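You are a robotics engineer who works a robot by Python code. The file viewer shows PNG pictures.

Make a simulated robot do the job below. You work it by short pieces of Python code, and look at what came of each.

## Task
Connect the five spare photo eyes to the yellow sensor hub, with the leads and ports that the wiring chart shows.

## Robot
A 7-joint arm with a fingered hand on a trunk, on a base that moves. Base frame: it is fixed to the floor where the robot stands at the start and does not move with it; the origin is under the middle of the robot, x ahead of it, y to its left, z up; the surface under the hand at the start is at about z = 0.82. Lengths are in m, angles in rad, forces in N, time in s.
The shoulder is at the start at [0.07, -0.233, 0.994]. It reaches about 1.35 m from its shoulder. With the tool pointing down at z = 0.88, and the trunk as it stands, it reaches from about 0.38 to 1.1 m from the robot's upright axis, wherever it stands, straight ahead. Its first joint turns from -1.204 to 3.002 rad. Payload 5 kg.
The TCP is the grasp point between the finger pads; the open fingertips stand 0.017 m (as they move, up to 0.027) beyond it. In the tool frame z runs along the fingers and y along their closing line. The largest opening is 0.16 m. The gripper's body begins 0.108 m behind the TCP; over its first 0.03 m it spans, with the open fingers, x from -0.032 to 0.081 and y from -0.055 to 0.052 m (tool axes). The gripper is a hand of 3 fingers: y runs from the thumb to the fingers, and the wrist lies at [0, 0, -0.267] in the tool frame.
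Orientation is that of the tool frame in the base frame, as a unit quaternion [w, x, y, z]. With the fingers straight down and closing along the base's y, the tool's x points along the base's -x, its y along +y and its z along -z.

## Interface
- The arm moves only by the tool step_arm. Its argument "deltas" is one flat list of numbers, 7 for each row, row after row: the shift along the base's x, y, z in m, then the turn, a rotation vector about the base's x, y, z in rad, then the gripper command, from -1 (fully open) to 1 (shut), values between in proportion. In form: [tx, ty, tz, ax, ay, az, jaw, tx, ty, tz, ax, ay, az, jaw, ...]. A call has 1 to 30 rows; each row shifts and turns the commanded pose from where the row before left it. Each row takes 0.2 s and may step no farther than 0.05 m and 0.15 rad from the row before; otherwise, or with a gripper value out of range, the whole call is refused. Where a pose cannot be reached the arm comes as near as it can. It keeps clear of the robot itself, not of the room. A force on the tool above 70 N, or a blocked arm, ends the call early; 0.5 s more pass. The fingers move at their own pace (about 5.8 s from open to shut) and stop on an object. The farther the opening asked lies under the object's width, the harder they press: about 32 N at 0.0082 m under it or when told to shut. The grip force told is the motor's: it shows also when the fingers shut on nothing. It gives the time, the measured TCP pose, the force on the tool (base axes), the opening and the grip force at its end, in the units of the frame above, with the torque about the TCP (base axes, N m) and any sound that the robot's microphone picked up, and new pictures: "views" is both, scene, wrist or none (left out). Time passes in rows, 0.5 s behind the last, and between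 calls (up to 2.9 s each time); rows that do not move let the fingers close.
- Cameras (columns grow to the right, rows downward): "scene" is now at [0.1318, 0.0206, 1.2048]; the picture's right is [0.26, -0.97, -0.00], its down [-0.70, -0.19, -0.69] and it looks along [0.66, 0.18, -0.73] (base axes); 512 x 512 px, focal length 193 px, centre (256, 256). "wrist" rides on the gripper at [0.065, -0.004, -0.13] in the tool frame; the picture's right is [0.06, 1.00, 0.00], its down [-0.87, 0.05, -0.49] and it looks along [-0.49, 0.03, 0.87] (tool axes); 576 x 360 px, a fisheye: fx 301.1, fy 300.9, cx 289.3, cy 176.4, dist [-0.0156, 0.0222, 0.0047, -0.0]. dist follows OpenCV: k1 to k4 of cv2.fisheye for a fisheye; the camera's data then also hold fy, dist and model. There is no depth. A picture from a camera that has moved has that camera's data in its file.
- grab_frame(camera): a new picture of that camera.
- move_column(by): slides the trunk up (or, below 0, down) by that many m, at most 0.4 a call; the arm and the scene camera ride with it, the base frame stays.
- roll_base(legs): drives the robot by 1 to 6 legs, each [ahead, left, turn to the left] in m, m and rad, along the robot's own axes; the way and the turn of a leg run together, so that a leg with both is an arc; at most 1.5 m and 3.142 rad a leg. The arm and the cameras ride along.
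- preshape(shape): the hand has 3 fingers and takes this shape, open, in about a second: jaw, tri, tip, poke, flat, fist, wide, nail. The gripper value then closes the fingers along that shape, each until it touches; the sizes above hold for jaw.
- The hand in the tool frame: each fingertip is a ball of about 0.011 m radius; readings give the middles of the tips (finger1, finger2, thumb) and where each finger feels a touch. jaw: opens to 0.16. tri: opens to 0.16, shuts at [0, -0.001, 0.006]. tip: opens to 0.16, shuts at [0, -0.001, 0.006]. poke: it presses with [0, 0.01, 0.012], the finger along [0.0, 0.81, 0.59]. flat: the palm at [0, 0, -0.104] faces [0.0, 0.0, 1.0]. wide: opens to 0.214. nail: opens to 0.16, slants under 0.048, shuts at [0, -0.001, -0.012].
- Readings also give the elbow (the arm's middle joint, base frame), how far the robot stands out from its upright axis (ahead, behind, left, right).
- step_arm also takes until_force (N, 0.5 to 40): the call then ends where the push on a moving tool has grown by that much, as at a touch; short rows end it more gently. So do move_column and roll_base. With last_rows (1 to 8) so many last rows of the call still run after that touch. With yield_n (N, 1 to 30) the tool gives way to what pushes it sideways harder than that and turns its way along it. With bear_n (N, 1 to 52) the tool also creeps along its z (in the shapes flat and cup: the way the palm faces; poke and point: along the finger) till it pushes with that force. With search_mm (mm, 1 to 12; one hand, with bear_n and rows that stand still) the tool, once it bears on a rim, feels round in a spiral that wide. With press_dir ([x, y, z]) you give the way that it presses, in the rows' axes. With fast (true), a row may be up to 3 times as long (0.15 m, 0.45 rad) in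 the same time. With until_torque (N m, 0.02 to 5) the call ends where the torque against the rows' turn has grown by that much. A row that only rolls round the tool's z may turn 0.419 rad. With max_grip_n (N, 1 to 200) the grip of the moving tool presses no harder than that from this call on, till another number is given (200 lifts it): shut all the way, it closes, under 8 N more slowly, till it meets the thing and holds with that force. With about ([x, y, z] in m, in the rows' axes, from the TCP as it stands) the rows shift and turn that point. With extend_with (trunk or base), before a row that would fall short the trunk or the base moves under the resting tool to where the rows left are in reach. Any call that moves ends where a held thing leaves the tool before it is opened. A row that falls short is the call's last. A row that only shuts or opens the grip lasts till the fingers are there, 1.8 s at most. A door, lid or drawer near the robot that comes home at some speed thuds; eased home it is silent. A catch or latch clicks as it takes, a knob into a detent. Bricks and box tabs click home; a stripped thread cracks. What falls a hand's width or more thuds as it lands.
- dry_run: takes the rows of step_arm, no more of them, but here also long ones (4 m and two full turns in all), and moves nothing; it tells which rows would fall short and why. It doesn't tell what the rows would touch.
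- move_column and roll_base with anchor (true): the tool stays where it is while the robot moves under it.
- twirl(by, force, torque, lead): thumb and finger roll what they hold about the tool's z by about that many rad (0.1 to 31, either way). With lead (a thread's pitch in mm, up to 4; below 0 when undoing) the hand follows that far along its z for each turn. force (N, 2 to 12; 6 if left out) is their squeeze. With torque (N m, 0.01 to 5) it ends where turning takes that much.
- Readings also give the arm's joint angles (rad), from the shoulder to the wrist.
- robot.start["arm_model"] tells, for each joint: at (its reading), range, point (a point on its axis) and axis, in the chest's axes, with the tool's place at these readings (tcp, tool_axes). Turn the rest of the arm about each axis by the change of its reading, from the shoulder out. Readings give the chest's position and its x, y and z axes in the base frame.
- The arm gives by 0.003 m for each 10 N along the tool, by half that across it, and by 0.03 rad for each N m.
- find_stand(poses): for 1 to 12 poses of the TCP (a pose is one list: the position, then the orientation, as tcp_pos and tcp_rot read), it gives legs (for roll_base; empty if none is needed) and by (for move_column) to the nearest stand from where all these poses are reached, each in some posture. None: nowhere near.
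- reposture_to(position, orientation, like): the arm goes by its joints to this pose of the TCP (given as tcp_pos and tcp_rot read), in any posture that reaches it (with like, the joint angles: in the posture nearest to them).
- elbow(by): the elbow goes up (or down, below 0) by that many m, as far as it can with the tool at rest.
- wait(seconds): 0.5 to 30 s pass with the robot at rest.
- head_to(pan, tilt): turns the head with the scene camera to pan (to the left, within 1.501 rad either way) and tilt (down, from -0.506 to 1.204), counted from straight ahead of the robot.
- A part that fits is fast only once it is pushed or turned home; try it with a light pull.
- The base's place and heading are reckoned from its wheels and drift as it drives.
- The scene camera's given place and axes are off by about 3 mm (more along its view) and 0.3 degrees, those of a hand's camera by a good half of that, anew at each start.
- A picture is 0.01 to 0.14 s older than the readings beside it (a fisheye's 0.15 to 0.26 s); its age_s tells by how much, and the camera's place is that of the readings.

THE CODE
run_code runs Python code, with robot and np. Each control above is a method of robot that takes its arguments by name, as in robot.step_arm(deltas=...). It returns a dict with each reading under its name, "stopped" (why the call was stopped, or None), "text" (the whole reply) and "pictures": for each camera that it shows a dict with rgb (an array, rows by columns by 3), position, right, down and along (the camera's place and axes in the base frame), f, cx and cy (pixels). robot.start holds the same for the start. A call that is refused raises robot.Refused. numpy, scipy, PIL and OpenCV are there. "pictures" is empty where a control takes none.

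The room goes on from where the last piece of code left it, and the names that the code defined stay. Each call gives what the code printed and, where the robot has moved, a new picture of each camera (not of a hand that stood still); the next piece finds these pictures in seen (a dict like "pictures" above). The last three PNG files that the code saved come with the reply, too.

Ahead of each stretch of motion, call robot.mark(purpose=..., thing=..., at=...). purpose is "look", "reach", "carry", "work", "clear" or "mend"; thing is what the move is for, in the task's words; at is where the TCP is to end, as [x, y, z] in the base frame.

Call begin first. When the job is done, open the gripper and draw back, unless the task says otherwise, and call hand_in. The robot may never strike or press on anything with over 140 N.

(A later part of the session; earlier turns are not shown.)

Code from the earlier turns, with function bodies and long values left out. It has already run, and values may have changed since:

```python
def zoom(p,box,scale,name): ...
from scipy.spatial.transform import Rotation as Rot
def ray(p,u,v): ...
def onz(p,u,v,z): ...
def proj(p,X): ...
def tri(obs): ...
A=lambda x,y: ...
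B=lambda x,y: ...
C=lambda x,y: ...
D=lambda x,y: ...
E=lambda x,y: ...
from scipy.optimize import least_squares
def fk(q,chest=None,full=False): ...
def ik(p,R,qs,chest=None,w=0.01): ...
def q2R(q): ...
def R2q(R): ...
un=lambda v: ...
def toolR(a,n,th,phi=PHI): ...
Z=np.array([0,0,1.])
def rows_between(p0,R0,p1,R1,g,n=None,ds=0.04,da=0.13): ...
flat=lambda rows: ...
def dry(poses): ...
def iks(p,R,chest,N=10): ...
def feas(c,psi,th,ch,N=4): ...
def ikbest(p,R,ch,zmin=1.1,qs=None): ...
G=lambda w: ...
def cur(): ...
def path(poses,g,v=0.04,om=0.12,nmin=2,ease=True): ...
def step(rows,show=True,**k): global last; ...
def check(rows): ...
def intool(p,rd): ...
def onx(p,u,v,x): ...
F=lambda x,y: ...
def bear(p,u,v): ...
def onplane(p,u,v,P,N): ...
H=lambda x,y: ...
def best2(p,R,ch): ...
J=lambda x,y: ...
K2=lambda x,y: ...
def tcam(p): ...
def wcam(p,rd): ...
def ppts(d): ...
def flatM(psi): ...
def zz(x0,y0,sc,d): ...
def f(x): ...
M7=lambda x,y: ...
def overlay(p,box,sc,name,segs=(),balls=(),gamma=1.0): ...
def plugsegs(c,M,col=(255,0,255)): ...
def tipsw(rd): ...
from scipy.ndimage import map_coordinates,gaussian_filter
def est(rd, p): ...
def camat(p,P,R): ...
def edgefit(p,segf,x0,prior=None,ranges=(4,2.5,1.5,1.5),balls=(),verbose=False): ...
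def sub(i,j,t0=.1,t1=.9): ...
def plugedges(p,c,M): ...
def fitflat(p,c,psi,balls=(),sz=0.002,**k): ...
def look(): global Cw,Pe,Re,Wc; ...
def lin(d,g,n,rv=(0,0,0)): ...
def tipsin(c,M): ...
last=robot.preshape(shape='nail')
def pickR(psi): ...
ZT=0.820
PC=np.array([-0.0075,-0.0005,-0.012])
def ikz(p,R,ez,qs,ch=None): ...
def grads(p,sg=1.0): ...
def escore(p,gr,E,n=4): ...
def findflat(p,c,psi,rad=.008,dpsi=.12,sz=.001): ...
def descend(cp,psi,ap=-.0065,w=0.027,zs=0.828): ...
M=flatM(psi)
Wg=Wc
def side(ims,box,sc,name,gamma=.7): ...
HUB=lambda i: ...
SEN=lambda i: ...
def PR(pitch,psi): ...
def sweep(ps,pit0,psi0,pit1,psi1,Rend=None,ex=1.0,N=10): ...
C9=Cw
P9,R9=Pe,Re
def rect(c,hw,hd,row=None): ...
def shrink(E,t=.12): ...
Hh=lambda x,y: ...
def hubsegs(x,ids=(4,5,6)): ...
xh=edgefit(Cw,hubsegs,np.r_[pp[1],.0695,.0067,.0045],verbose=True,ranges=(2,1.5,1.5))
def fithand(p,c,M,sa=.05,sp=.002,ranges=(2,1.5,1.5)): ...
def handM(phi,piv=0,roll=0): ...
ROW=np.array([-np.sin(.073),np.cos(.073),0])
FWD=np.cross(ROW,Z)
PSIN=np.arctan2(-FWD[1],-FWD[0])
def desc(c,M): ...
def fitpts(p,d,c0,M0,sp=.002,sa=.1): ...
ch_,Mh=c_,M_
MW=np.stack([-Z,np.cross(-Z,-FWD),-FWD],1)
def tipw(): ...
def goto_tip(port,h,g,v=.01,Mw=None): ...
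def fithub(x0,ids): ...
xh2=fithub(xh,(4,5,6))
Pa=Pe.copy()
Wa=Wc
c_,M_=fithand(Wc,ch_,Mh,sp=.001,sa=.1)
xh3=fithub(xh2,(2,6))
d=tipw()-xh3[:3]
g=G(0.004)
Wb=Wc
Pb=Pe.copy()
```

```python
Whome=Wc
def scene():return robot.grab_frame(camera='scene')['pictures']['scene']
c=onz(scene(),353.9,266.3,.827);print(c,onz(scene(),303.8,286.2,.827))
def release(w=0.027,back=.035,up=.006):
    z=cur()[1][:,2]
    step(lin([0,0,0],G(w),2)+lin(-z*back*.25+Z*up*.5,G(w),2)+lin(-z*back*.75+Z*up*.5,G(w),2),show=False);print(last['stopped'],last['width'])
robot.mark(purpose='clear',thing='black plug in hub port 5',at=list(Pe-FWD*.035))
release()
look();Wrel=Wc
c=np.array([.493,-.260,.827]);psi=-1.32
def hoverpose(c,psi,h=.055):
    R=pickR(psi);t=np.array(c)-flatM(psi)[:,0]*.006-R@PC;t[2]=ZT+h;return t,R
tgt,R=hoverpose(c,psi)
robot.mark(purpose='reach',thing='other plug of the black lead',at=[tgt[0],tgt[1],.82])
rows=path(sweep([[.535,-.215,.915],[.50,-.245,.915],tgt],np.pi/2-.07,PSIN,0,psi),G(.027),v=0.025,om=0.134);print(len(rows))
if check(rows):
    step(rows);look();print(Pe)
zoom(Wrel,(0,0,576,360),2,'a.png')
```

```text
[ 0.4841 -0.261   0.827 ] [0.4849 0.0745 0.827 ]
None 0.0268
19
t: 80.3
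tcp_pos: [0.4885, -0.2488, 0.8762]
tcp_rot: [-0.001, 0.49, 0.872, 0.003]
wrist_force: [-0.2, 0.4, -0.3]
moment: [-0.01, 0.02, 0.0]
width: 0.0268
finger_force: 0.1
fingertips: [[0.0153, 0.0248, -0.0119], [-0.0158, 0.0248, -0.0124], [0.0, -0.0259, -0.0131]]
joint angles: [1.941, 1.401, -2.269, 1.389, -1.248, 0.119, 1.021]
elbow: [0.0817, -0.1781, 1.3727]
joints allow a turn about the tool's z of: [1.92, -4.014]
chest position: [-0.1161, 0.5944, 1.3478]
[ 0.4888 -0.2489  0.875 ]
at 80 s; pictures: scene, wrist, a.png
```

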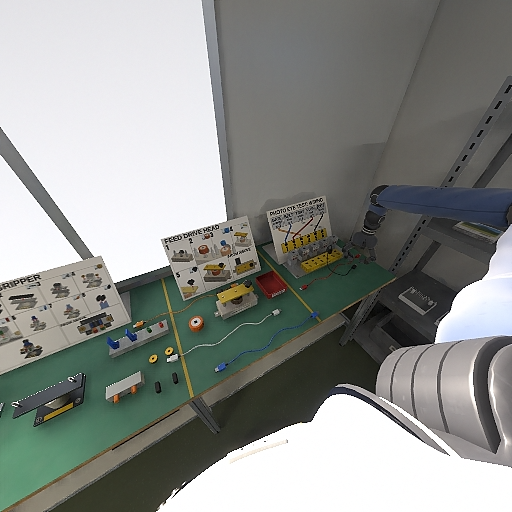

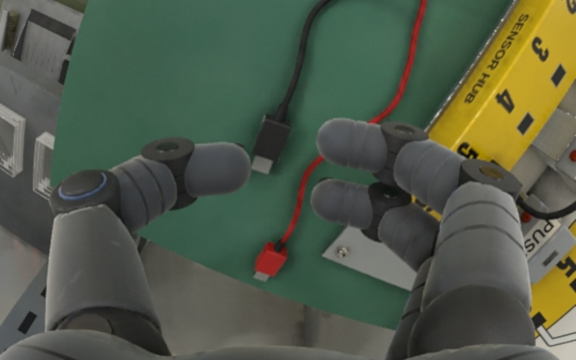

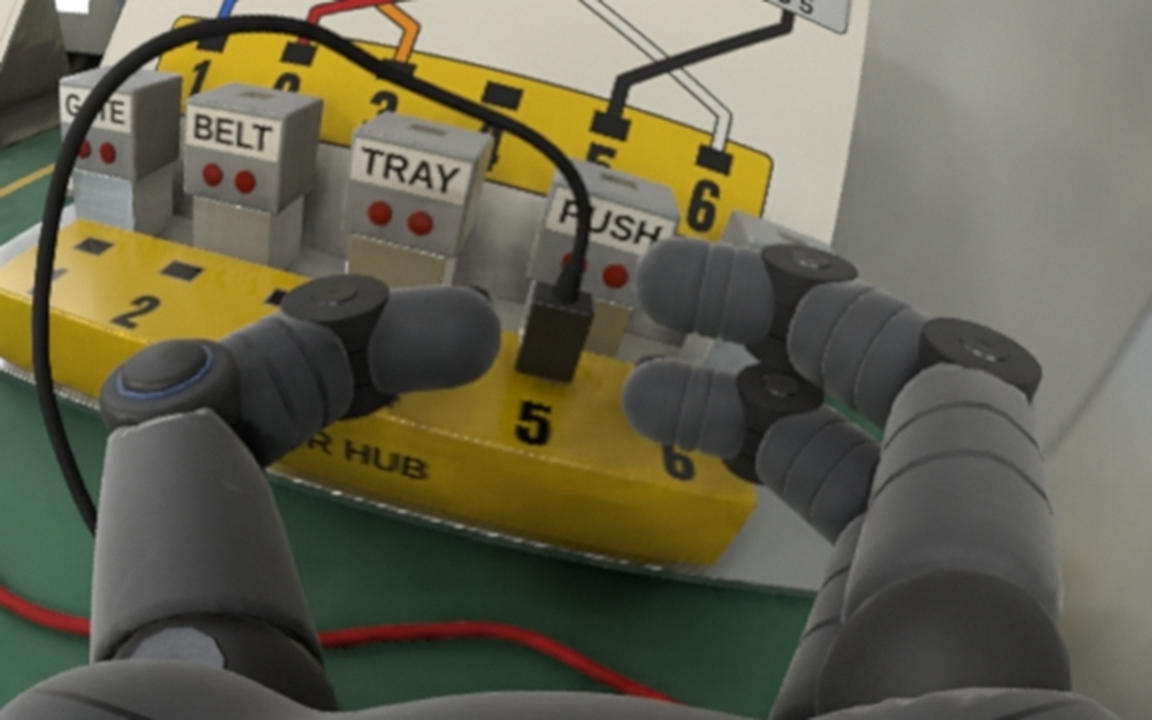

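```python
ZP=0.8235
cp,psi=findflat(Cw,onz(Cw,271,139,ZP+.005)-[0,0,.005],-1.32,rad=.005,dpsi=.18);print(cp,psi)
overlay(Cw,(220,80,340,200),5,'b.png',plugsegs(cp,flatM(psi)),gamma=.7)
print('red cable',[flatM(psi).T@(onz(Cw,*q,.82)-cp) for q in[(318,160),(380,117),(304,183)]])
descend(cp,psi,ap=-.0055)
def attable(cp,psi):
    global M
    cp=np.array(cp);cp[2]=Pe[2]+.006
    cp,psi=findflat(Cw,cp,psi,rad=.004,dpsi=.06);M=flatM(psi);print(Pe,cp,psi);print(tipsin(cp,M))
    overlay(Cw,(210,110,370,250),5,'a.png',plugsegs(cp,M),gamma=.7);return cp,psi
cp,psi=attable(cp,psi)
```

```text
n 22 rms 0.22
[ 0.4869 -0.2614  0.8235] -1.3418014885015603
red cable [array([ 0.0054, -0.0357, -0.0035]), array([-0.0396, -0.0615, -0.0035]), array([ 0.0259, -0.034 , -0.0035])]
t: 84.8
tcp_pos: [0.4808, -0.2504, 0.8186]
tcp_rot: [-0.002, 0.498, 0.867, 0.002]
wrist_force: [-0.6, -0.2, 1.0]
moment: [-0.03, 0.02, 0.01]
width: 0.0269
finger_force: 0.1
fingertips: [[0.0153, 0.0248, -0.0119], [-0.0158, 0.0242, -0.0118], [0.0, -0.0259, -0.0131]]
touch: [-, [-0.0211, 0.0187, -0.001], -]
joint angles: [1.758, 1.395, -2.173, 1.367, -1.164, 0.113, 1.037]
elbow: [0.0853, -0.1734, 1.3482]
joints allow a turn about the tool's z of: [1.92, -4.014]
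chest position: [-0.118, 0.594, 1.3442]
stopped in row 12: the force on the tool changed by as much as was asked; the commanded pose now lies on the row's line, as far along as the tool got
n 30 rms 0.21
[ 0.4812 -0.2507  0.8187] [ 0.4864 -0.2618  0.8252] -1.3236380928025846
[[-0.0335 -0.0172  0.0055]
 [-0.0035 -0.0252  0.0052]
 [-0.0047  0.0273  0.0065]]
at 85 s; pictures: scene, wrist, b.png, a.png
```

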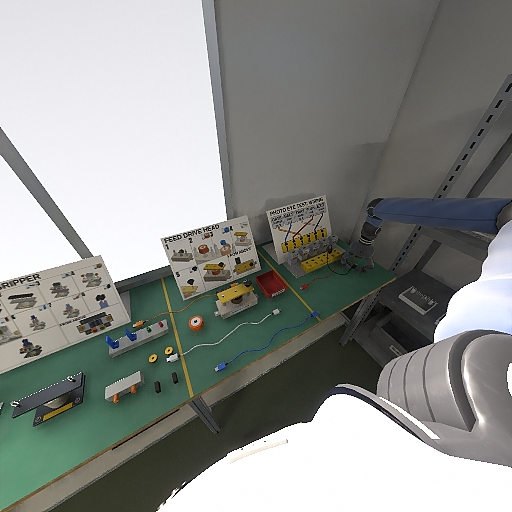

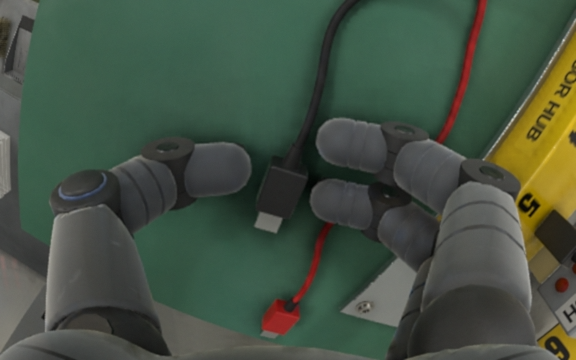

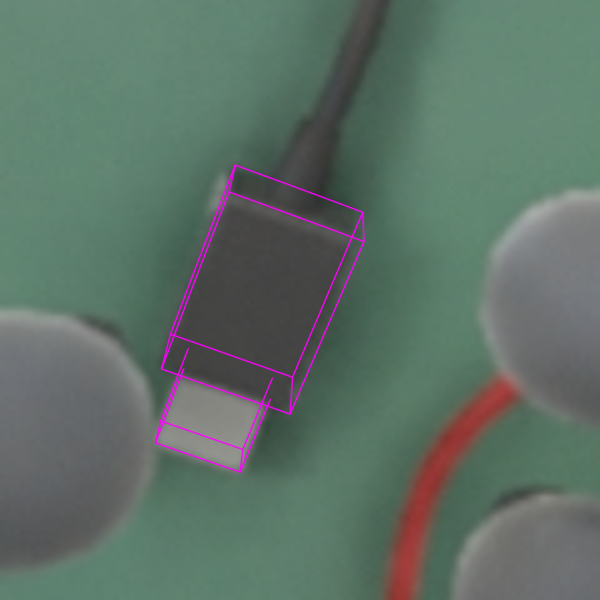

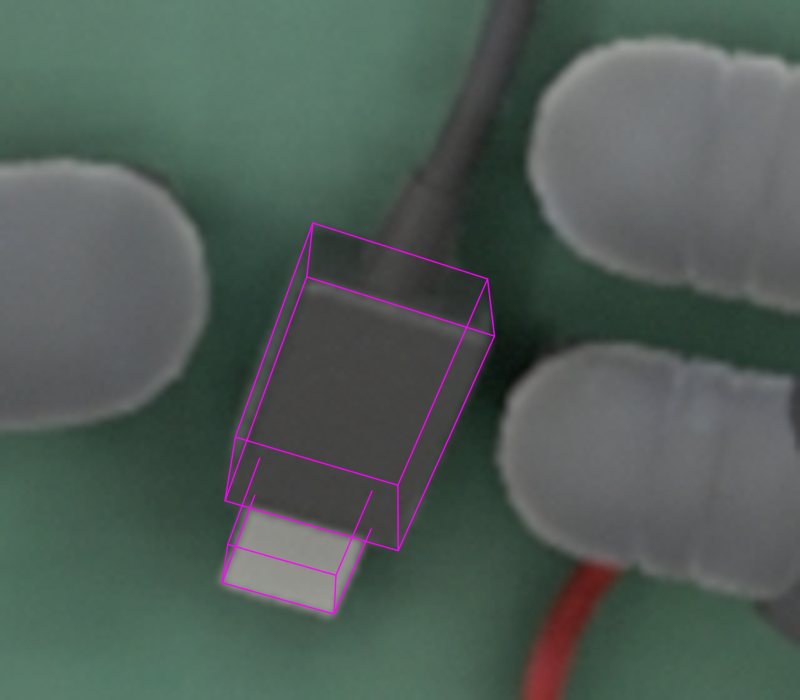

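```python
def closelift(cp,psi,a0=-.0062,u0=-.0007,h=.03):
    global Wg,g
    M=flatM(psi);t=tipsin(cp,M)[1:].mean(0);d=M[:,0]*(a0-t[0])+M[:,1]*(u0-t[1]);print('shift',d)
    g=G(0.008);gw=G(last['width'])
    step((lin(d,gw,2) if np.linalg.norm(d)>.0012 else [])+lin([0,0,0],g,5),bear_n=3,max_grip_n=6,show=False);print(last['width'],last['finger_force'])
    Wg=look()
    step(lin([0,0,.012],g,2)+lin([0,0,h-.012],g,2),show=False);look();print(last['stopped'],last['width'],last['finger_force'],last.get('touch'))
    side([Wg,Wc],(225,120,330,250),5,'a.png')
closelift(cp,psi)
def fx(O,f,r_,z):return np.array(O)+FWD*f+ROW*r_+Z*z
# fixture frame: origin hub port 5
gp=dict(sx=.0665,sy=.213,sz=.045,sw=.0225,sf=.0175,hf=.040,hb=.015,hl=.191,hr=.065)
def fixsegs(O,gp):
    E=[]
    for i in range(1,7):E+=[(('h',i),e) for e in shrink(rect(fx(O,0,-.042*(i-5),0),.0065,.0045))]
    for i in range(5):
        c=fx(O,gp['sx'],gp['sy']-.075*i,gp['sz'])
        E+=[(('s',i),e) for e in shrink(rect(c,.0065,.0045))]+[(('S',i),e) for e in shrink(rect(c,gp['sw'],gp['sf']),.06)]
    E+=[(('H',0),e) for e in shrink(rect(fx(O,(gp['hb']-gp['hf'])/2,(gp['hl']-gp['hr'])/2,0),(gp['hl']+gp['hr'])/2,(gp['hb']+gp['hf'])/2),.03)]
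    return E
overlay(C9,(0,60,400,340),3,'b.png',[(e[0],e[1],(255,0,0)) for _,e in fixsegs(xh[:3],gp)])
```

```text
shift [ 0.0011  0.0025 -0.    ]
0.0113 6.2
None 0.0096 5.6 [None, [-0.0134, 0.0066, -0.0114], [-0.0037, -0.0093, -0.0115]]
at 89 s; pictures: scene, wrist, a.png, b.png
```

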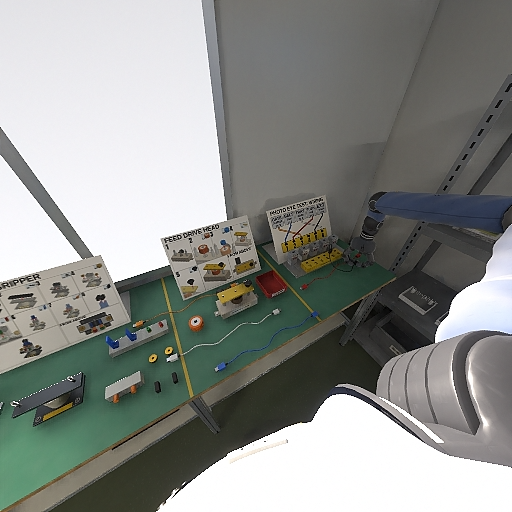

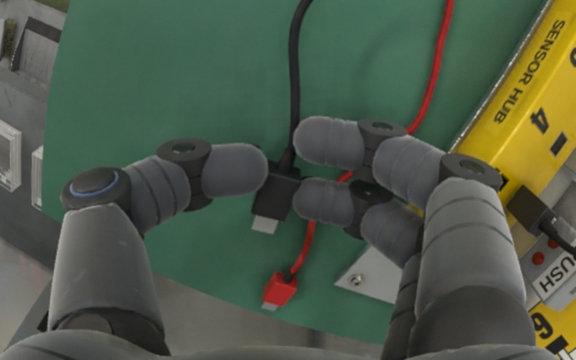

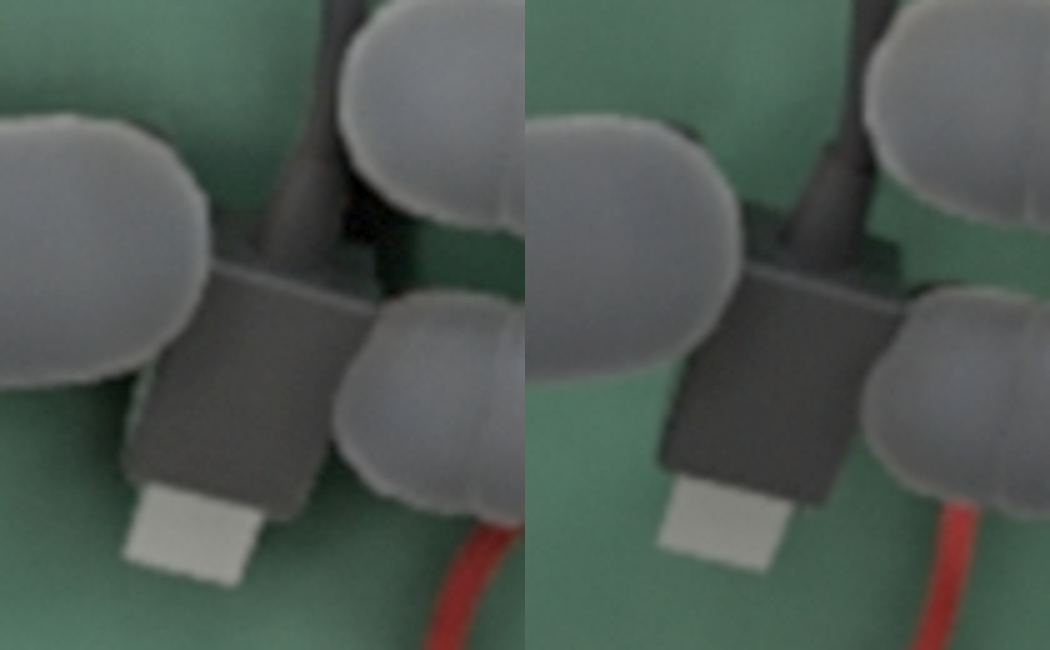

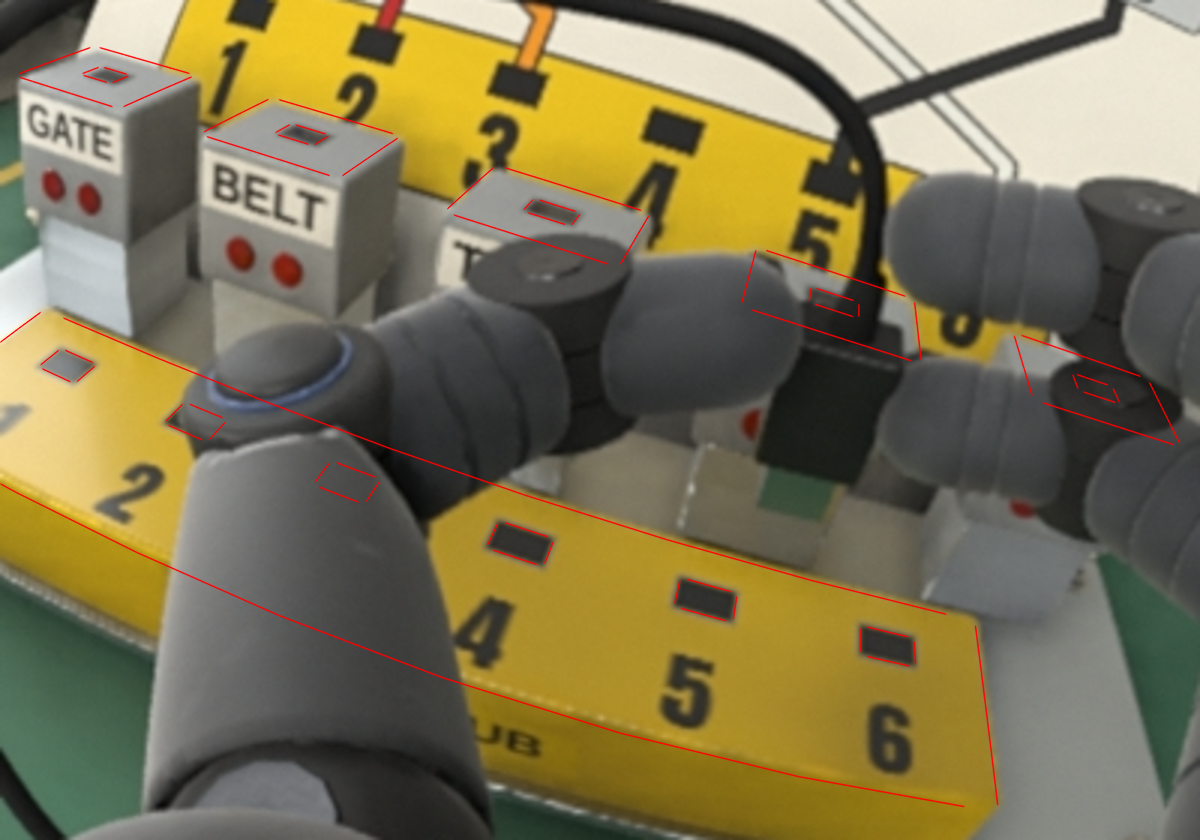

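```python
def handballs(P,R,rd,plug=True):
    B_=[]
    for t in rd['fingertips']:
        t=np.array(t);sg=np.sign(t[1]);ch=[(t,.0135),(t+[0,sg*.023,-.0115],.019),([t[0],sg*(abs(t[1])*.5+.057),-.057],.021),([t[0],sg*.04,-.11],.019)]
        for (A_,ra),(C_,rb) in zip(ch[:-1],ch[1:]):
            for s_ in np.linspace(0,1,4):B_.append((P+R@(np.array(A_)*(1-s_)+np.array(C_)*s_),ra*(1-s_)+rb*s_))
    if plug:B_+=[(P+R@(ch_+Mh[:,0]*k),r_) for k,r_ in((-.02,.006),(-.007,.0125),(.007,.0125),(.02,.0085))]
    return B_
keys=list(gp)
def sg_(x):return [e for _,e in fixsegs(x[:3],dict(zip(keys,x[3:])))]
x0=np.r_[xh[:3],list(gp.values())]
xf=edgefit(C9,sg_,x0,prior=lambda x:(x-x0)/.003,balls=handballs(P9,R9,last),verbose=True,ranges=(3,2,1.5));print(xf[:3],dict(zip(keys,xf[3:].round(4))))
O=np.array([.6098,-.185,.8587]);gp=dict(zip(keys,xf[3:]))
HUB=lambda i,O_=None:fx(O if O_ is None else O_,0,-.042*(i-5),0)
SEN=lambda i,O_=None:fx(O if O_ is None else O_,gp['sx'],gp['sy']-.075*i,gp['sz'])
c_,M_=fithand(Wc,ch_,Mh,sp=.004,sa=.1,ranges=(3,2,1.5));desc(c_,M_);ch_,Mh=c_,M_
g=G(0.002)
def inspose(port,h):
    R=MW@Mh.T;return np.array(port)+[0,0,h]-R@(ch_+Mh[:,0]*.0249),R
tgt,R=inspose(SEN(4),.02)
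robot.mark(purpose='carry',thing='black lead to the EXIT photo eye',at=list(inspose(SEN(4),-.012)[0]))
rows=path(sweep([[.51,-.27,.93],[.60,-.28,.975],tgt],0,psi,np.pi/2,PSIN,Rend=R),g,v=0.025,om=0.12);print(len(rows))
if check(rows):
    step(rows);look();print(Pe)
    overlay(Cw,(100,80,420,300),4,'a.png',[(e[0],e[1],(255,0,0)) for k,e in fixsegs(O,gp) if k[0] in 'sS']+plugsegs(Pe+Re@ch_,Re@Mh),gamma=.7)
    zoom(scene(),(280,190,420,310),6,'b.png')
```

```text
n 184 rms 0.2
[ 0.6099 -0.1851  0.8591] {'sx': np.float64(0.0683), 'sy': np.float64(0.2135), 'sz': np.float64(0.0429), 'sw': np.float64(0.0236), 'sf': np.float64(0.0186), 'hf': np.float64(0.0388), 'hb': np.float64(0.0163), 'hl': np.float64(0.1906), 'hr': np.float64(0.0657)}
n 19 rms 0.16
c [-0.0157 -0.0039 -0.0045] tip [-0.04   -0.0092 -0.004 ] yaw 12.2 pivot 1.1 roll 1.5
  tips in plug [-0.0341 -0.0117  0.0056 -0.0048 -0.0192  0.0062 -0.0123  0.0165  0.0085] touch [array([-0.0045, -0.01  ,  0.0066]), array([-0.0107,  0.0076,  0.007 ])]
21
t: 95.1
tcp_pos: [0.6876, -0.265, 0.9628]
tcp_rot: [0.042, 0.704, 0.111, 0.7]
wrist_force: [0.7, -0.5, -0.4]
moment: [0.03, 0.0, 0.01]
width: 0.0092
finger_force: 6.1
fingertips: [[0.0155, 0.0131, -0.0117], [-0.0154, 0.015, -0.011], [-0.0002, -0.0177, -0.0128]]
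touch: [-, [-0.0129, 0.0074, -0.0117], [-0.0028, -0.0091, -0.0118]]
joint angles: [0.578, 1.443, -1.326, 1.311, 0.747, 0.208, 2.988]
elbow: [0.0219, -0.1798, 1.2634]
joints allow a turn about the tool's z of: [0.0, -6.109]
chest position: [-0.1169, 0.5933, 1.346]
[ 0.688  -0.2649  0.9639]
at 96 s; pictures: scene, wrist, a.png, b.png
```

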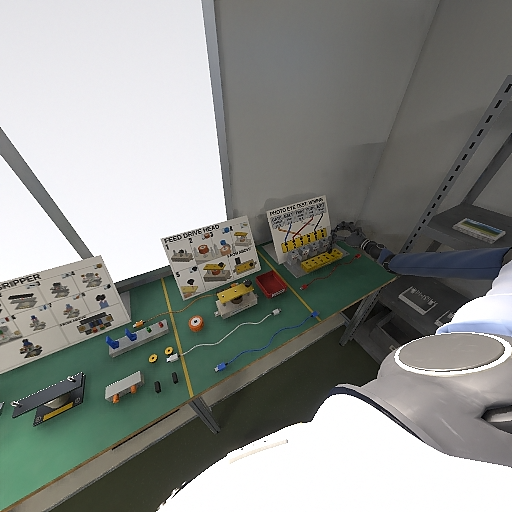

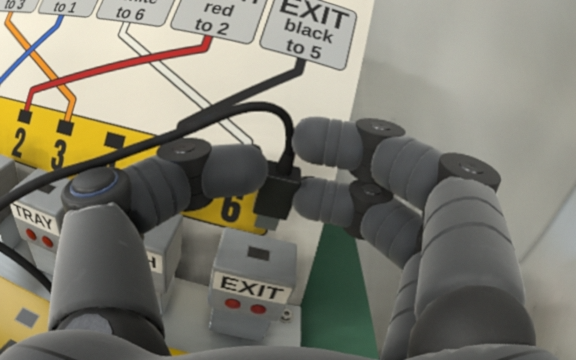

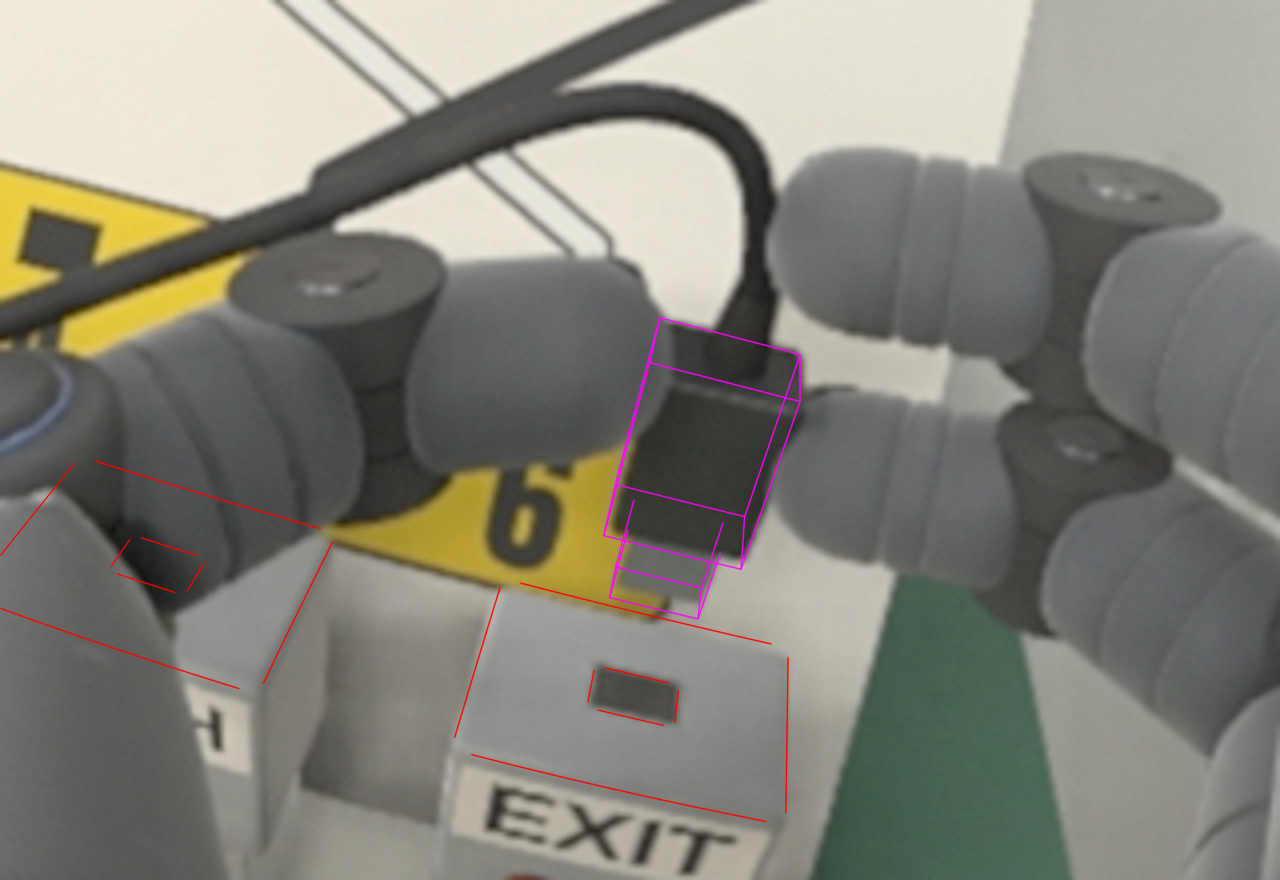

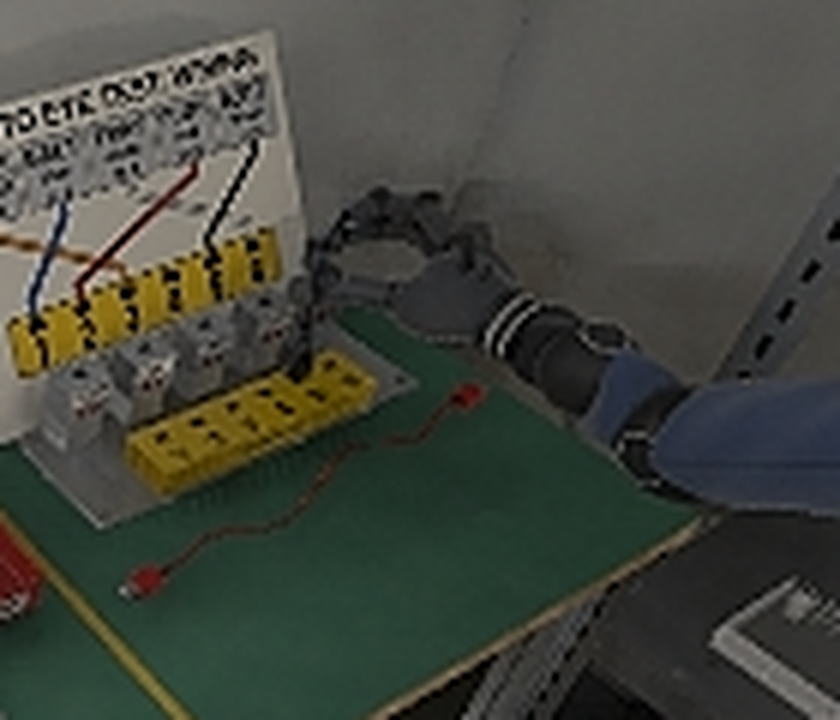

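```python
def pivoted(c,M,ang):
    t=[np.array(x) for x in last['touch'][1:] if x is not None];pv=np.mean(t,0) if len(t)==2 else PC
    ax=un(t[1]-t[0]) if len(t)==2 else M[:,1]
    Q=Rot.from_rotvec(ax*ang).as_matrix();return pv+Q@(c-pv),Q@M
def findhand(sp=.002,span=.45):
    global ch_,Mh
    T_=tcam(Wc);gr=grads(T_);best=(-1,)
    for an in np.arange(-span,span+.01,.04):
        c,M=pivoted(ch_,Mh,an)
        for yw in(-.06,0,.06):
            M2=M@Rot.from_rotvec([0,0,yw]).as_matrix();E=plugedges(T_,c,M2)@M2.T
            for da in np.arange(-.002,.0021,.0008):
                for du in np.arange(-.0016,.0017,.0008):
                    c2=c+M[:,0]*da+M[:,1]*du;sc=escore(T_,gr,E+c2)
                    if sc>best[0]:best=(sc,c2,M2)
    ch_,Mh=fithand(Wc,best[1],best[2],sp=sp,sa=.08);desc(ch_,Mh)
def fitfix(kinds='hsSH',sp=.002,plug=True):
    x=edgefit(Cw,lambda x:[e for k,e in fixsegs(x,gp) if k[0] in kinds],O,prior=lambda x:(x-O)/sp,balls=handballs(Pe,Re,last,plug),verbose=True,ranges=(4,2,1.5));print('O',x);return x
def rel(port):
    d=tipw()-port;d=np.array([d@FWD,d@ROW,d[2]]);a=Re@Mh[:,0];print('tip-port fwd,row,up',d,'tilt fwd,row',np.degrees([a@FWD,a@ROW]).round(1));return d
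def showfit(Ox,box=(200,140,350,290),sc=6):overlay(Cw,box,sc,'a.png',[(e[0],e[1],(255,0,0)) for k,e in fixsegs(Ox,gp)]+plugsegs(Pe+Re@ch_,Re@Mh),gamma=.6)
findhand();Ox=fitfix('sS');rel(SEN(4,Ox));showfit(Ox)
```

```text
n 22 rms 0.13
c [-0.0155 -0.0034 -0.0045] tip [-0.0397 -0.0087 -0.0013] yaw 12.2 pivot 7.2 roll -0.6
  tips in plug [-0.0344 -0.0096  0.0031 -0.0048 -0.0179  0.0062 -0.0129  0.0172  0.0066] touch [array([-0.0057, -0.01  ,  0.0067]), array([-0.0121,  0.0083,  0.0058])]
n 67 rms 0.23
O [ 0.6075 -0.1852  0.8589]
tip-port fwd,row,up [0.0041 0.0011 0.0215] tilt fwd,row [ 6.2 -0.1]
at 96 s; pictures: a.png
```

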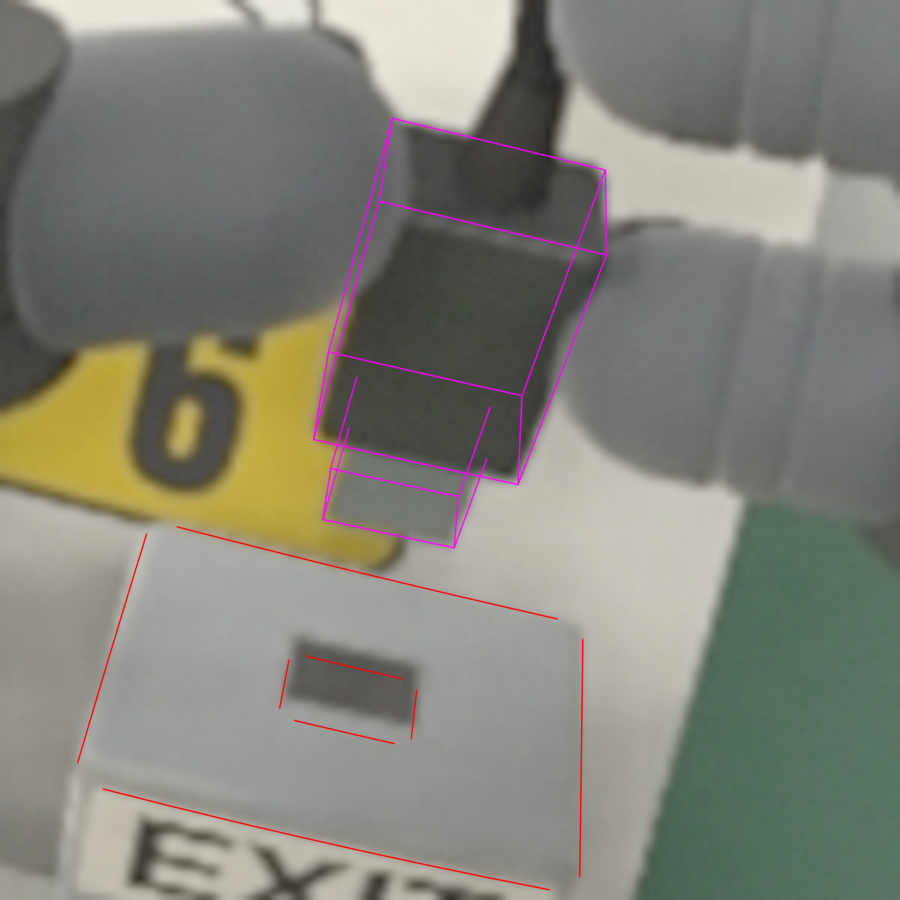

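```python
def edgefit(p,segf,x0,prior=None,ranges=(4,2.5,1.5,1.5),balls=(),verbose=False,soft=(),wts=None):
    img=p['rgb'].astype(float);x=np.array(x0,float)
    if len(balls):BC=np.array([b[0] for b in balls])-p['position'];BR=np.array([b[1] for b in balls])
    for rg0 in ranges:
        meas=[]
        for i,(A_,B_) in enumerate(segf(x)):
            rg=max(rg0,3.5) if i in soft else rg0
            n=max(1,int(np.linalg.norm(np.diff(proj(p,[A_,B_]),axis=0))/4.5))
            for t in (np.arange(n)+.5)/n:
                X=A_+(B_-A_)*t;d=un(X-p['position'])
                if len(balls) and (np.linalg.norm(np.cross(BC,d),axis=1)<BR).any():continue
                uv,u2=proj(p,[X,X+(B_-A_)*.01]);tg=un(u2-uv);nm=np.array([-tg[1],tg[0]])
                if not(4<uv[0]<571 and 4<uv[1]<345):continue
                o_=np.arange(-rg-.5,rg+.51,.125);pts=uv+o_[:,None,None]*nm+np.arange(-2,2.1)[None,:,None]*tg
                x0_,y0_=np.maximum(pts.reshape(-1,2).min(0).astype(int)-4,0);sb=img[y0_:y0_+32,x0_:x0_+32]
                pr=np.stack([map_coordinates(sb[:,:,k],[pts[...,1]-y0_,pts[...,0]-x0_],order=3,mode='nearest').mean(1) for k in range(3)],1)
                g=np.linalg.norm(pr[8:]-pr[:-8],axis=1);oo=o_[4:-4];w=1 if wts is None else wts[i]
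                if g.max()<7:continue
                if i in soft:
                    q=np.maximum(g-.25*g.max(),0);meas.append((i,t,uv+(q@oo/q.sum())*nm,nm,min(1,g.max()/30),w));continue
                pk=[j for j in range(1,len(g)-1) if g[j]>=g[j-1] and g[j]>g[j+1] and g[j]>7]
                if not pk:continue
                j=max(pk,key=lambda j:g[j]*np.exp(-.5*(oo[j]/rg)**2));meas.append((i,t,uv+oo[j]*nm,nm,min(1,g[j]/30),w))
        if not meas:print('no edges');return x
        I=[m[0] for m in meas];T_=np.array([m[1] for m in meas])[:,None];U,N,Wt,W2_=[np.array([m[k] for m in meas]) for k in(2,3,4,5)]
        def f(x):
            S=np.array(segf(x))[I];r_=((proj(p,S[:,0]+(S[:,1]-S[:,0])*T_)-U)*N).sum(1)*Wt
            r_=np.sign(r_)*np.sqrt(2*(np.sqrt(1+(r_/.4)**2)-1))*W2_
            return np.r_[r_,prior(x)] if prior else r_
        o=least_squares(f,x,x_scale='jac');x=o.x
    if verbose:print('n',len(meas),'rms',((o.fun[:len(meas)]/W2_).std()*.4).round(2))
    return x
def fithand(p,c,M,sa=.08,sp=.002,ranges=(2.5,1.5,1.5)):
    T_=tcam(p);E=plugedges(T_,c,M);Mx=lambda x:M@Rot.from_rotvec(x[3:]).as_matrix()
    pv=np.mean(last['fingertips'][1:],0)
    x=edgefit(T_,lambda x:x[:3]+E@Mx(x).T,np.r_[c,0,0,0],prior=lambda x:np.r_[(x[:3]-c)/.01,x[3:]/sa,((pv-x[:3])@Mx(x)[:,2]-.0058)/sp],balls=[(np.array(t),.0118) for t in last['fingertips']],verbose=True,ranges=ranges,soft=(1,))
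    return x[:3],Mx(x)
def fixsegs(O,gp):
    E=[]
    for i in range(1,7):E+=[(('h',i),e) for e in shrink(rect(fx(O,0,-.042*(i-5),0),.0065,.0045))]
    for i in range(5):
        c=fx(O,gp['sx'],gp['sy']-.075*i,gp['sz']);r_=shrink(rect(c,gp['sw'],gp['sf']),.06)
        E+=[(('s',i),e) for e in shrink(rect(c,.0065,.0045))]+[(('S',i),r_[k]) for k in(0,1,3)]
    E+=[(('H',0),e) for e in shrink(rect(fx(O,(gp['hb']-gp['hf'])/2,(gp['hl']-gp['hr'])/2,0),(gp['hl']+gp['hr'])/2,(gp['hb']+gp['hf'])/2),.03)[:2]]
    return E
def fitfix(key=None,sp=.0008,plug=True,kinds='hsS'):
    ks=[k for k,e in fixsegs(O,gp) if k[0] in kinds];w=[3 if k==key else (.7 if k[0] in 'hs' else .25) for k in ks]
    x=edgefit(Cw,lambda x:[e for k,e in fixsegs(x,gp) if k[0] in kinds],O,prior=lambda x:(x-O)/sp,balls=handballs(Pe,Re,last,plug),verbose=True,ranges=(4,2,1.5),wts=w);print('O',x);return x
findhand(sp=.001);Ox=fitfix(('s',4));rel(SEN(4,Ox));showfit(Ox)
```

```text
n 19 rms 0.24
c [-0.0154 -0.0035 -0.0049] tip [-0.0395 -0.0086 -0.0011] yaw 11.9 pivot 8.8 roll -0.8
  tips in plug [-0.0343 -0.0099  0.0017 -0.0047 -0.0181  0.0057 -0.013   0.0171  0.0057] touch [array([-0.0057, -0.0101,  0.0061]), array([-0.0121,  0.0081,  0.005 ])]
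n 47 rms 0.4
O [ 0.6103 -0.1853  0.8587]
tip-port fwd,row,up [0.0017 0.0014 0.0219] tilt fwd,row [ 7.8 -0.3]
at 96 s; pictures: a.png
```

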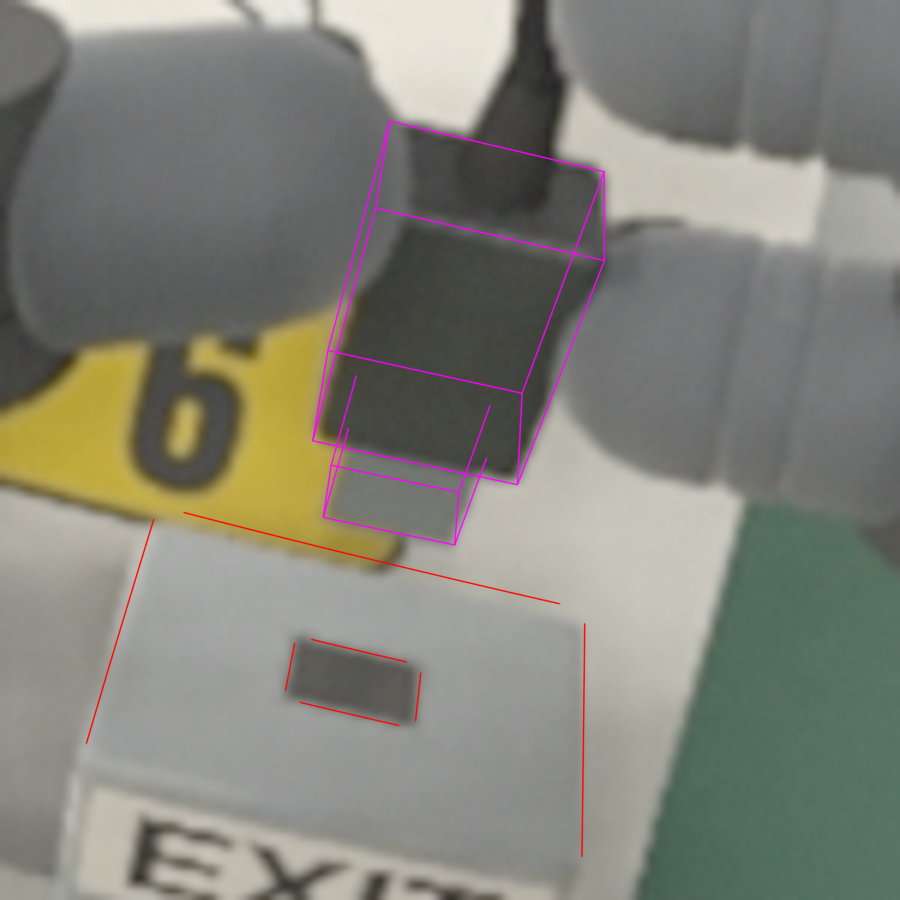

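```python
gp.update(sw=.023,sf=.0175,sy=.213,sx=.068,sz=.0432)
BIAS=.0012
goto_tip(SEN(4,Ox)+FWD*BIAS,.004,g)
findhand(sp=.001,span=.2);Ox=fitfix(('s',4));d=rel(SEN(4,Ox));showfit(Ox,(215,140,335,260));print(last['joint angles'])
```

```text
None [-0.1, 0.1, 0.0]
n 19 rms 0.34
c [-0.0149 -0.0031 -0.0055] tip [-0.0384 -0.0105 -0.0015] yaw 17.4 pivot 9.2 roll -7.0
  tips in plug [-0.0344 -0.0063  0.0015 -0.0058 -0.0168  0.0068 -0.0107  0.0188  0.0034] touch [array([-0.005 , -0.0088,  0.0057]), array([-0.0099,  0.0095,  0.0032])]
n 47 rms 0.3
O [ 0.6107 -0.1853  0.8589]
tip-port fwd,row,up [0.0005 0.0016 0.0041] tilt fwd,row [0.2 5.7]
[0.616, 1.478, -1.316, 1.368, 0.55, 0.155, 2.965]
at 100 s; pictures: scene, wrist, a.png
```

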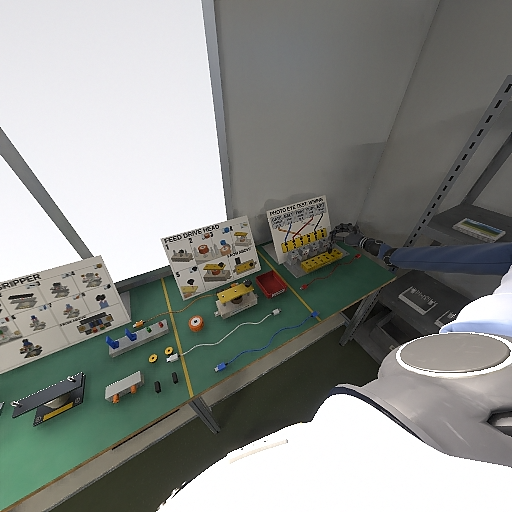

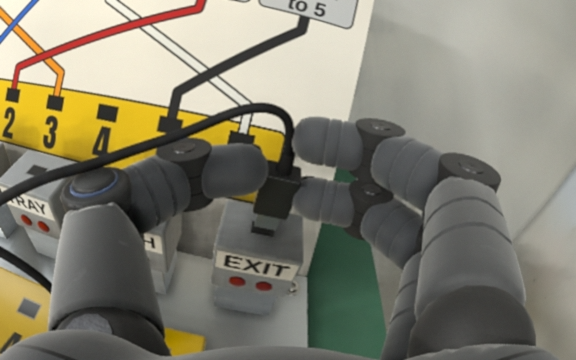

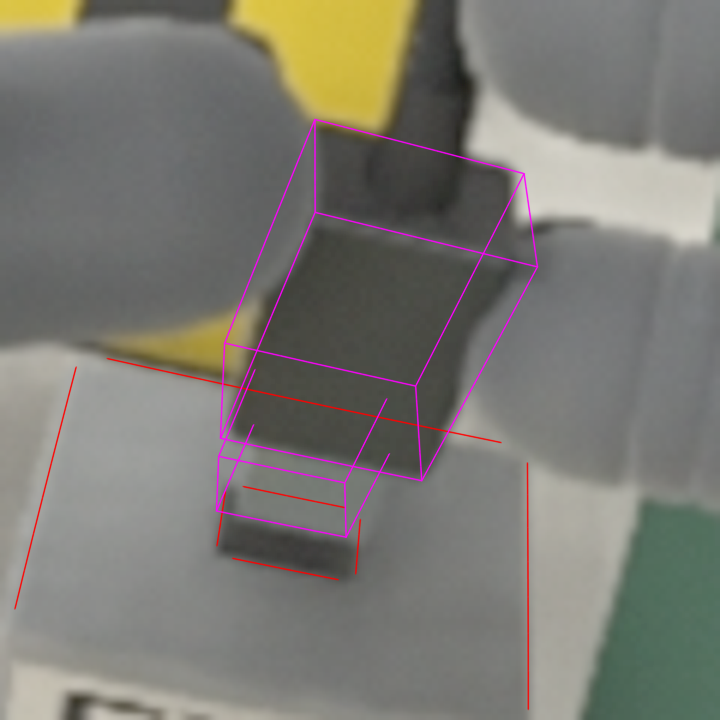

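```python
_pe=plugedges
def plugedges(p,c,M):
    E=list(_pe(p,c,M));E+=[sub('Blt','Blb',.2,.9),sub('Brt','Brb',.2,.9)];return np.array(E)
def fithand(p,c,M,sa=.08,sp=.001,ranges=(2.5,1.5,1.5)):
    T_=tcam(p);E=plugedges(T_,c,M)[:-1];Mx=lambda x:M@Rot.from_rotvec(x[3:]).as_matrix()
    pv=np.mean(last['fingertips'][1:],0);w=[1]*len(E);w[-1]=2
    x=edgefit(T_,lambda x:x[:3]+E@Mx(x).T,np.r_[c,0,0,0],prior=lambda x:np.r_[(x[:3]-c)/.01,x[3:]/sa,((pv-x[:3])@Mx(x)[:,2]-.0058)/sp,Mx(x)[2,1]/.04],balls=[(np.array(t),.0115) for t in last['fingertips']],verbose=True,ranges=ranges,soft=(1,),wts=w)
    return x[:3],Mx(x)
ch_,Mh=fithand(Wc,np.array([-.0154,-.0035,-.0049]),handM(np.radians(11.9),-np.radians(8.8)));desc(ch_,Mh);d=rel(SEN(4,Ox));showfit(Ox,(215,140,335,260))
def enter(d,depth=.0045,f=3):
    global Wa,Pa
    Wa=Wc;Pa=Pe.copy();dz=d[2]+depth-.001
    step(lin(FWD*(BIAS-d[0])-ROW*d[1]-Z*.001,g,2)+lin([0,0,-dz],g,int(dz/.001)+1),until_force=f,show=False)
    look();print(last['stopped'],last['wrist_force'],last['width'],'moved',Pe-Pa)
    side([Wa,Wc],(215,140,320,270),5,'b.png',.6)
if abs(d[1])<.0012 and abs(d[0]-BIAS)<.002:
    robot.mark(purpose='work',thing='black plug into the EXIT photo eye',at=list(Pe-[0,0,d[2]+.012]));enter(d)
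```

```text
n 21 rms 0.29
c [-0.015  -0.0035 -0.0053] tip [-0.039  -0.0085 -0.0012] yaw 11.7 pivot 9.4 roll -0.1
  tips in plug [-0.0338 -0.01    0.0009 -0.0042 -0.0181  0.0051 -0.0126  0.017   0.0055] touch [array([-0.0042, -0.0101,  0.0049]), array([-0.0109,  0.0079,  0.0043])]
tip-port fwd,row,up [ 0.0006 -0.0005  0.0038] tilt fwd,row [0.3 0.2]
None [-1.9, -0.1, 1.8] 0.0092 moved [ 0.0005  0.0008 -0.0075]
at 103 s; pictures: scene, wrist, a.png, b.png
```

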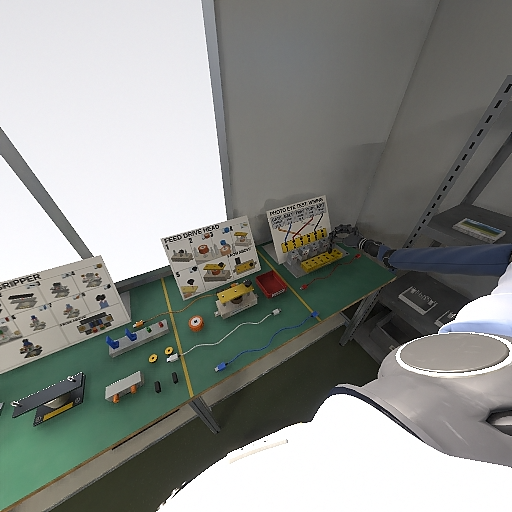

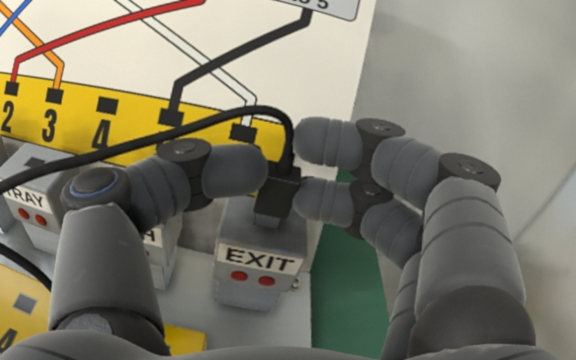

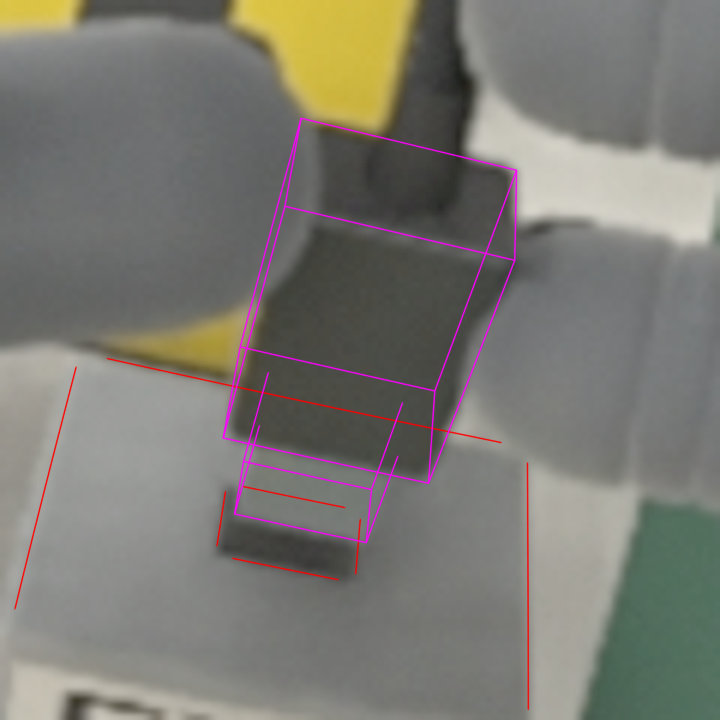

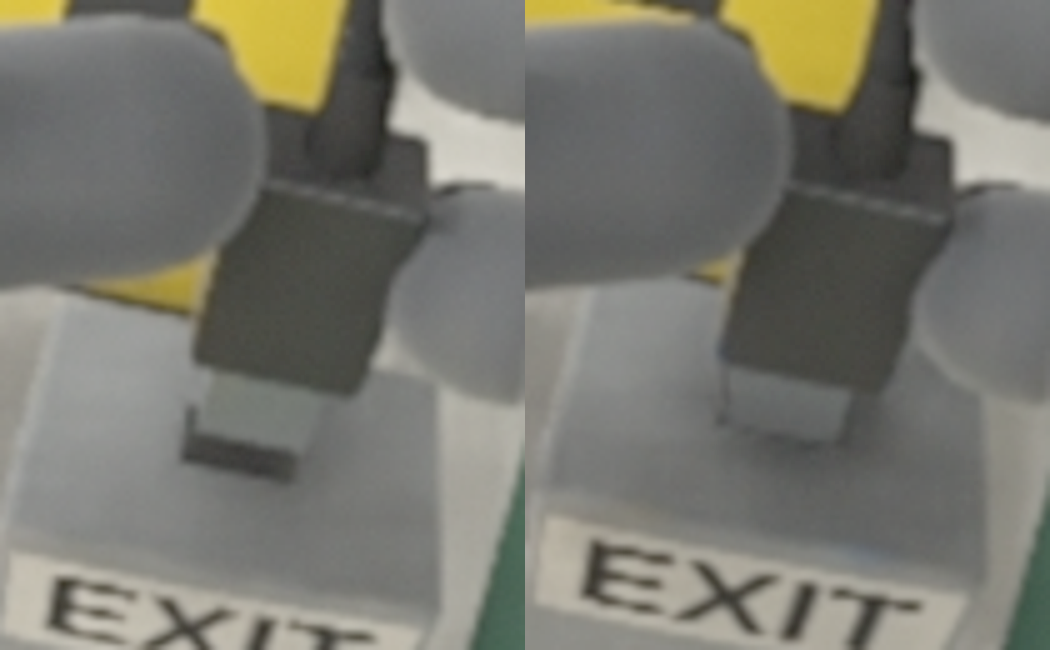

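```python
def press(dist=.015,f=14,pre=(0,0,0),grip=18):
    global Wb,Pb
    Wb=Wc;Pb=Pe.copy()
    step(lin(np.array(pre,float),g,3)+lin([0,0,-dist],g,int(round(dist/.0011))),max_grip_n=grip,until_force=f,show=False)
    h=last.get('heard');look();print('heard',h,last['stopped'],last['wrist_force'],last['width'],last['finger_force'],'moved',Pe-Pb,last.get('touch'))
    ims=[Wb,Wc];ok=bool(h) and 'snap' in str(h)
    if ok:
        P_=Pe.copy();step(lin([0,0,.003],g,5),until_force=3,show=False);look();ims.append(Wc)
        print('pull:',last['stopped'],last.get('heard'),Pe-P_);ok=bool(last['stopped'])
    side(ims,(225,140,315,270),4,'b.png',.6);return ok
ok=press(pre=FWD*.0005);print(ok)
```

```text
heard snap None [-0.8, 2.4, 11.2] 0.0073 18.3 moved [ 0.001  -0.0002 -0.0104] [[0.0083, 0.0055, -0.0113], [-0.0142, 0.0083, -0.0108], [-0.0043, -0.0091, -0.0096]]
pull: None None [ 0.     -0.0001  0.    ]
False
at 108 s; pictures: scene, wrist, b.png
```

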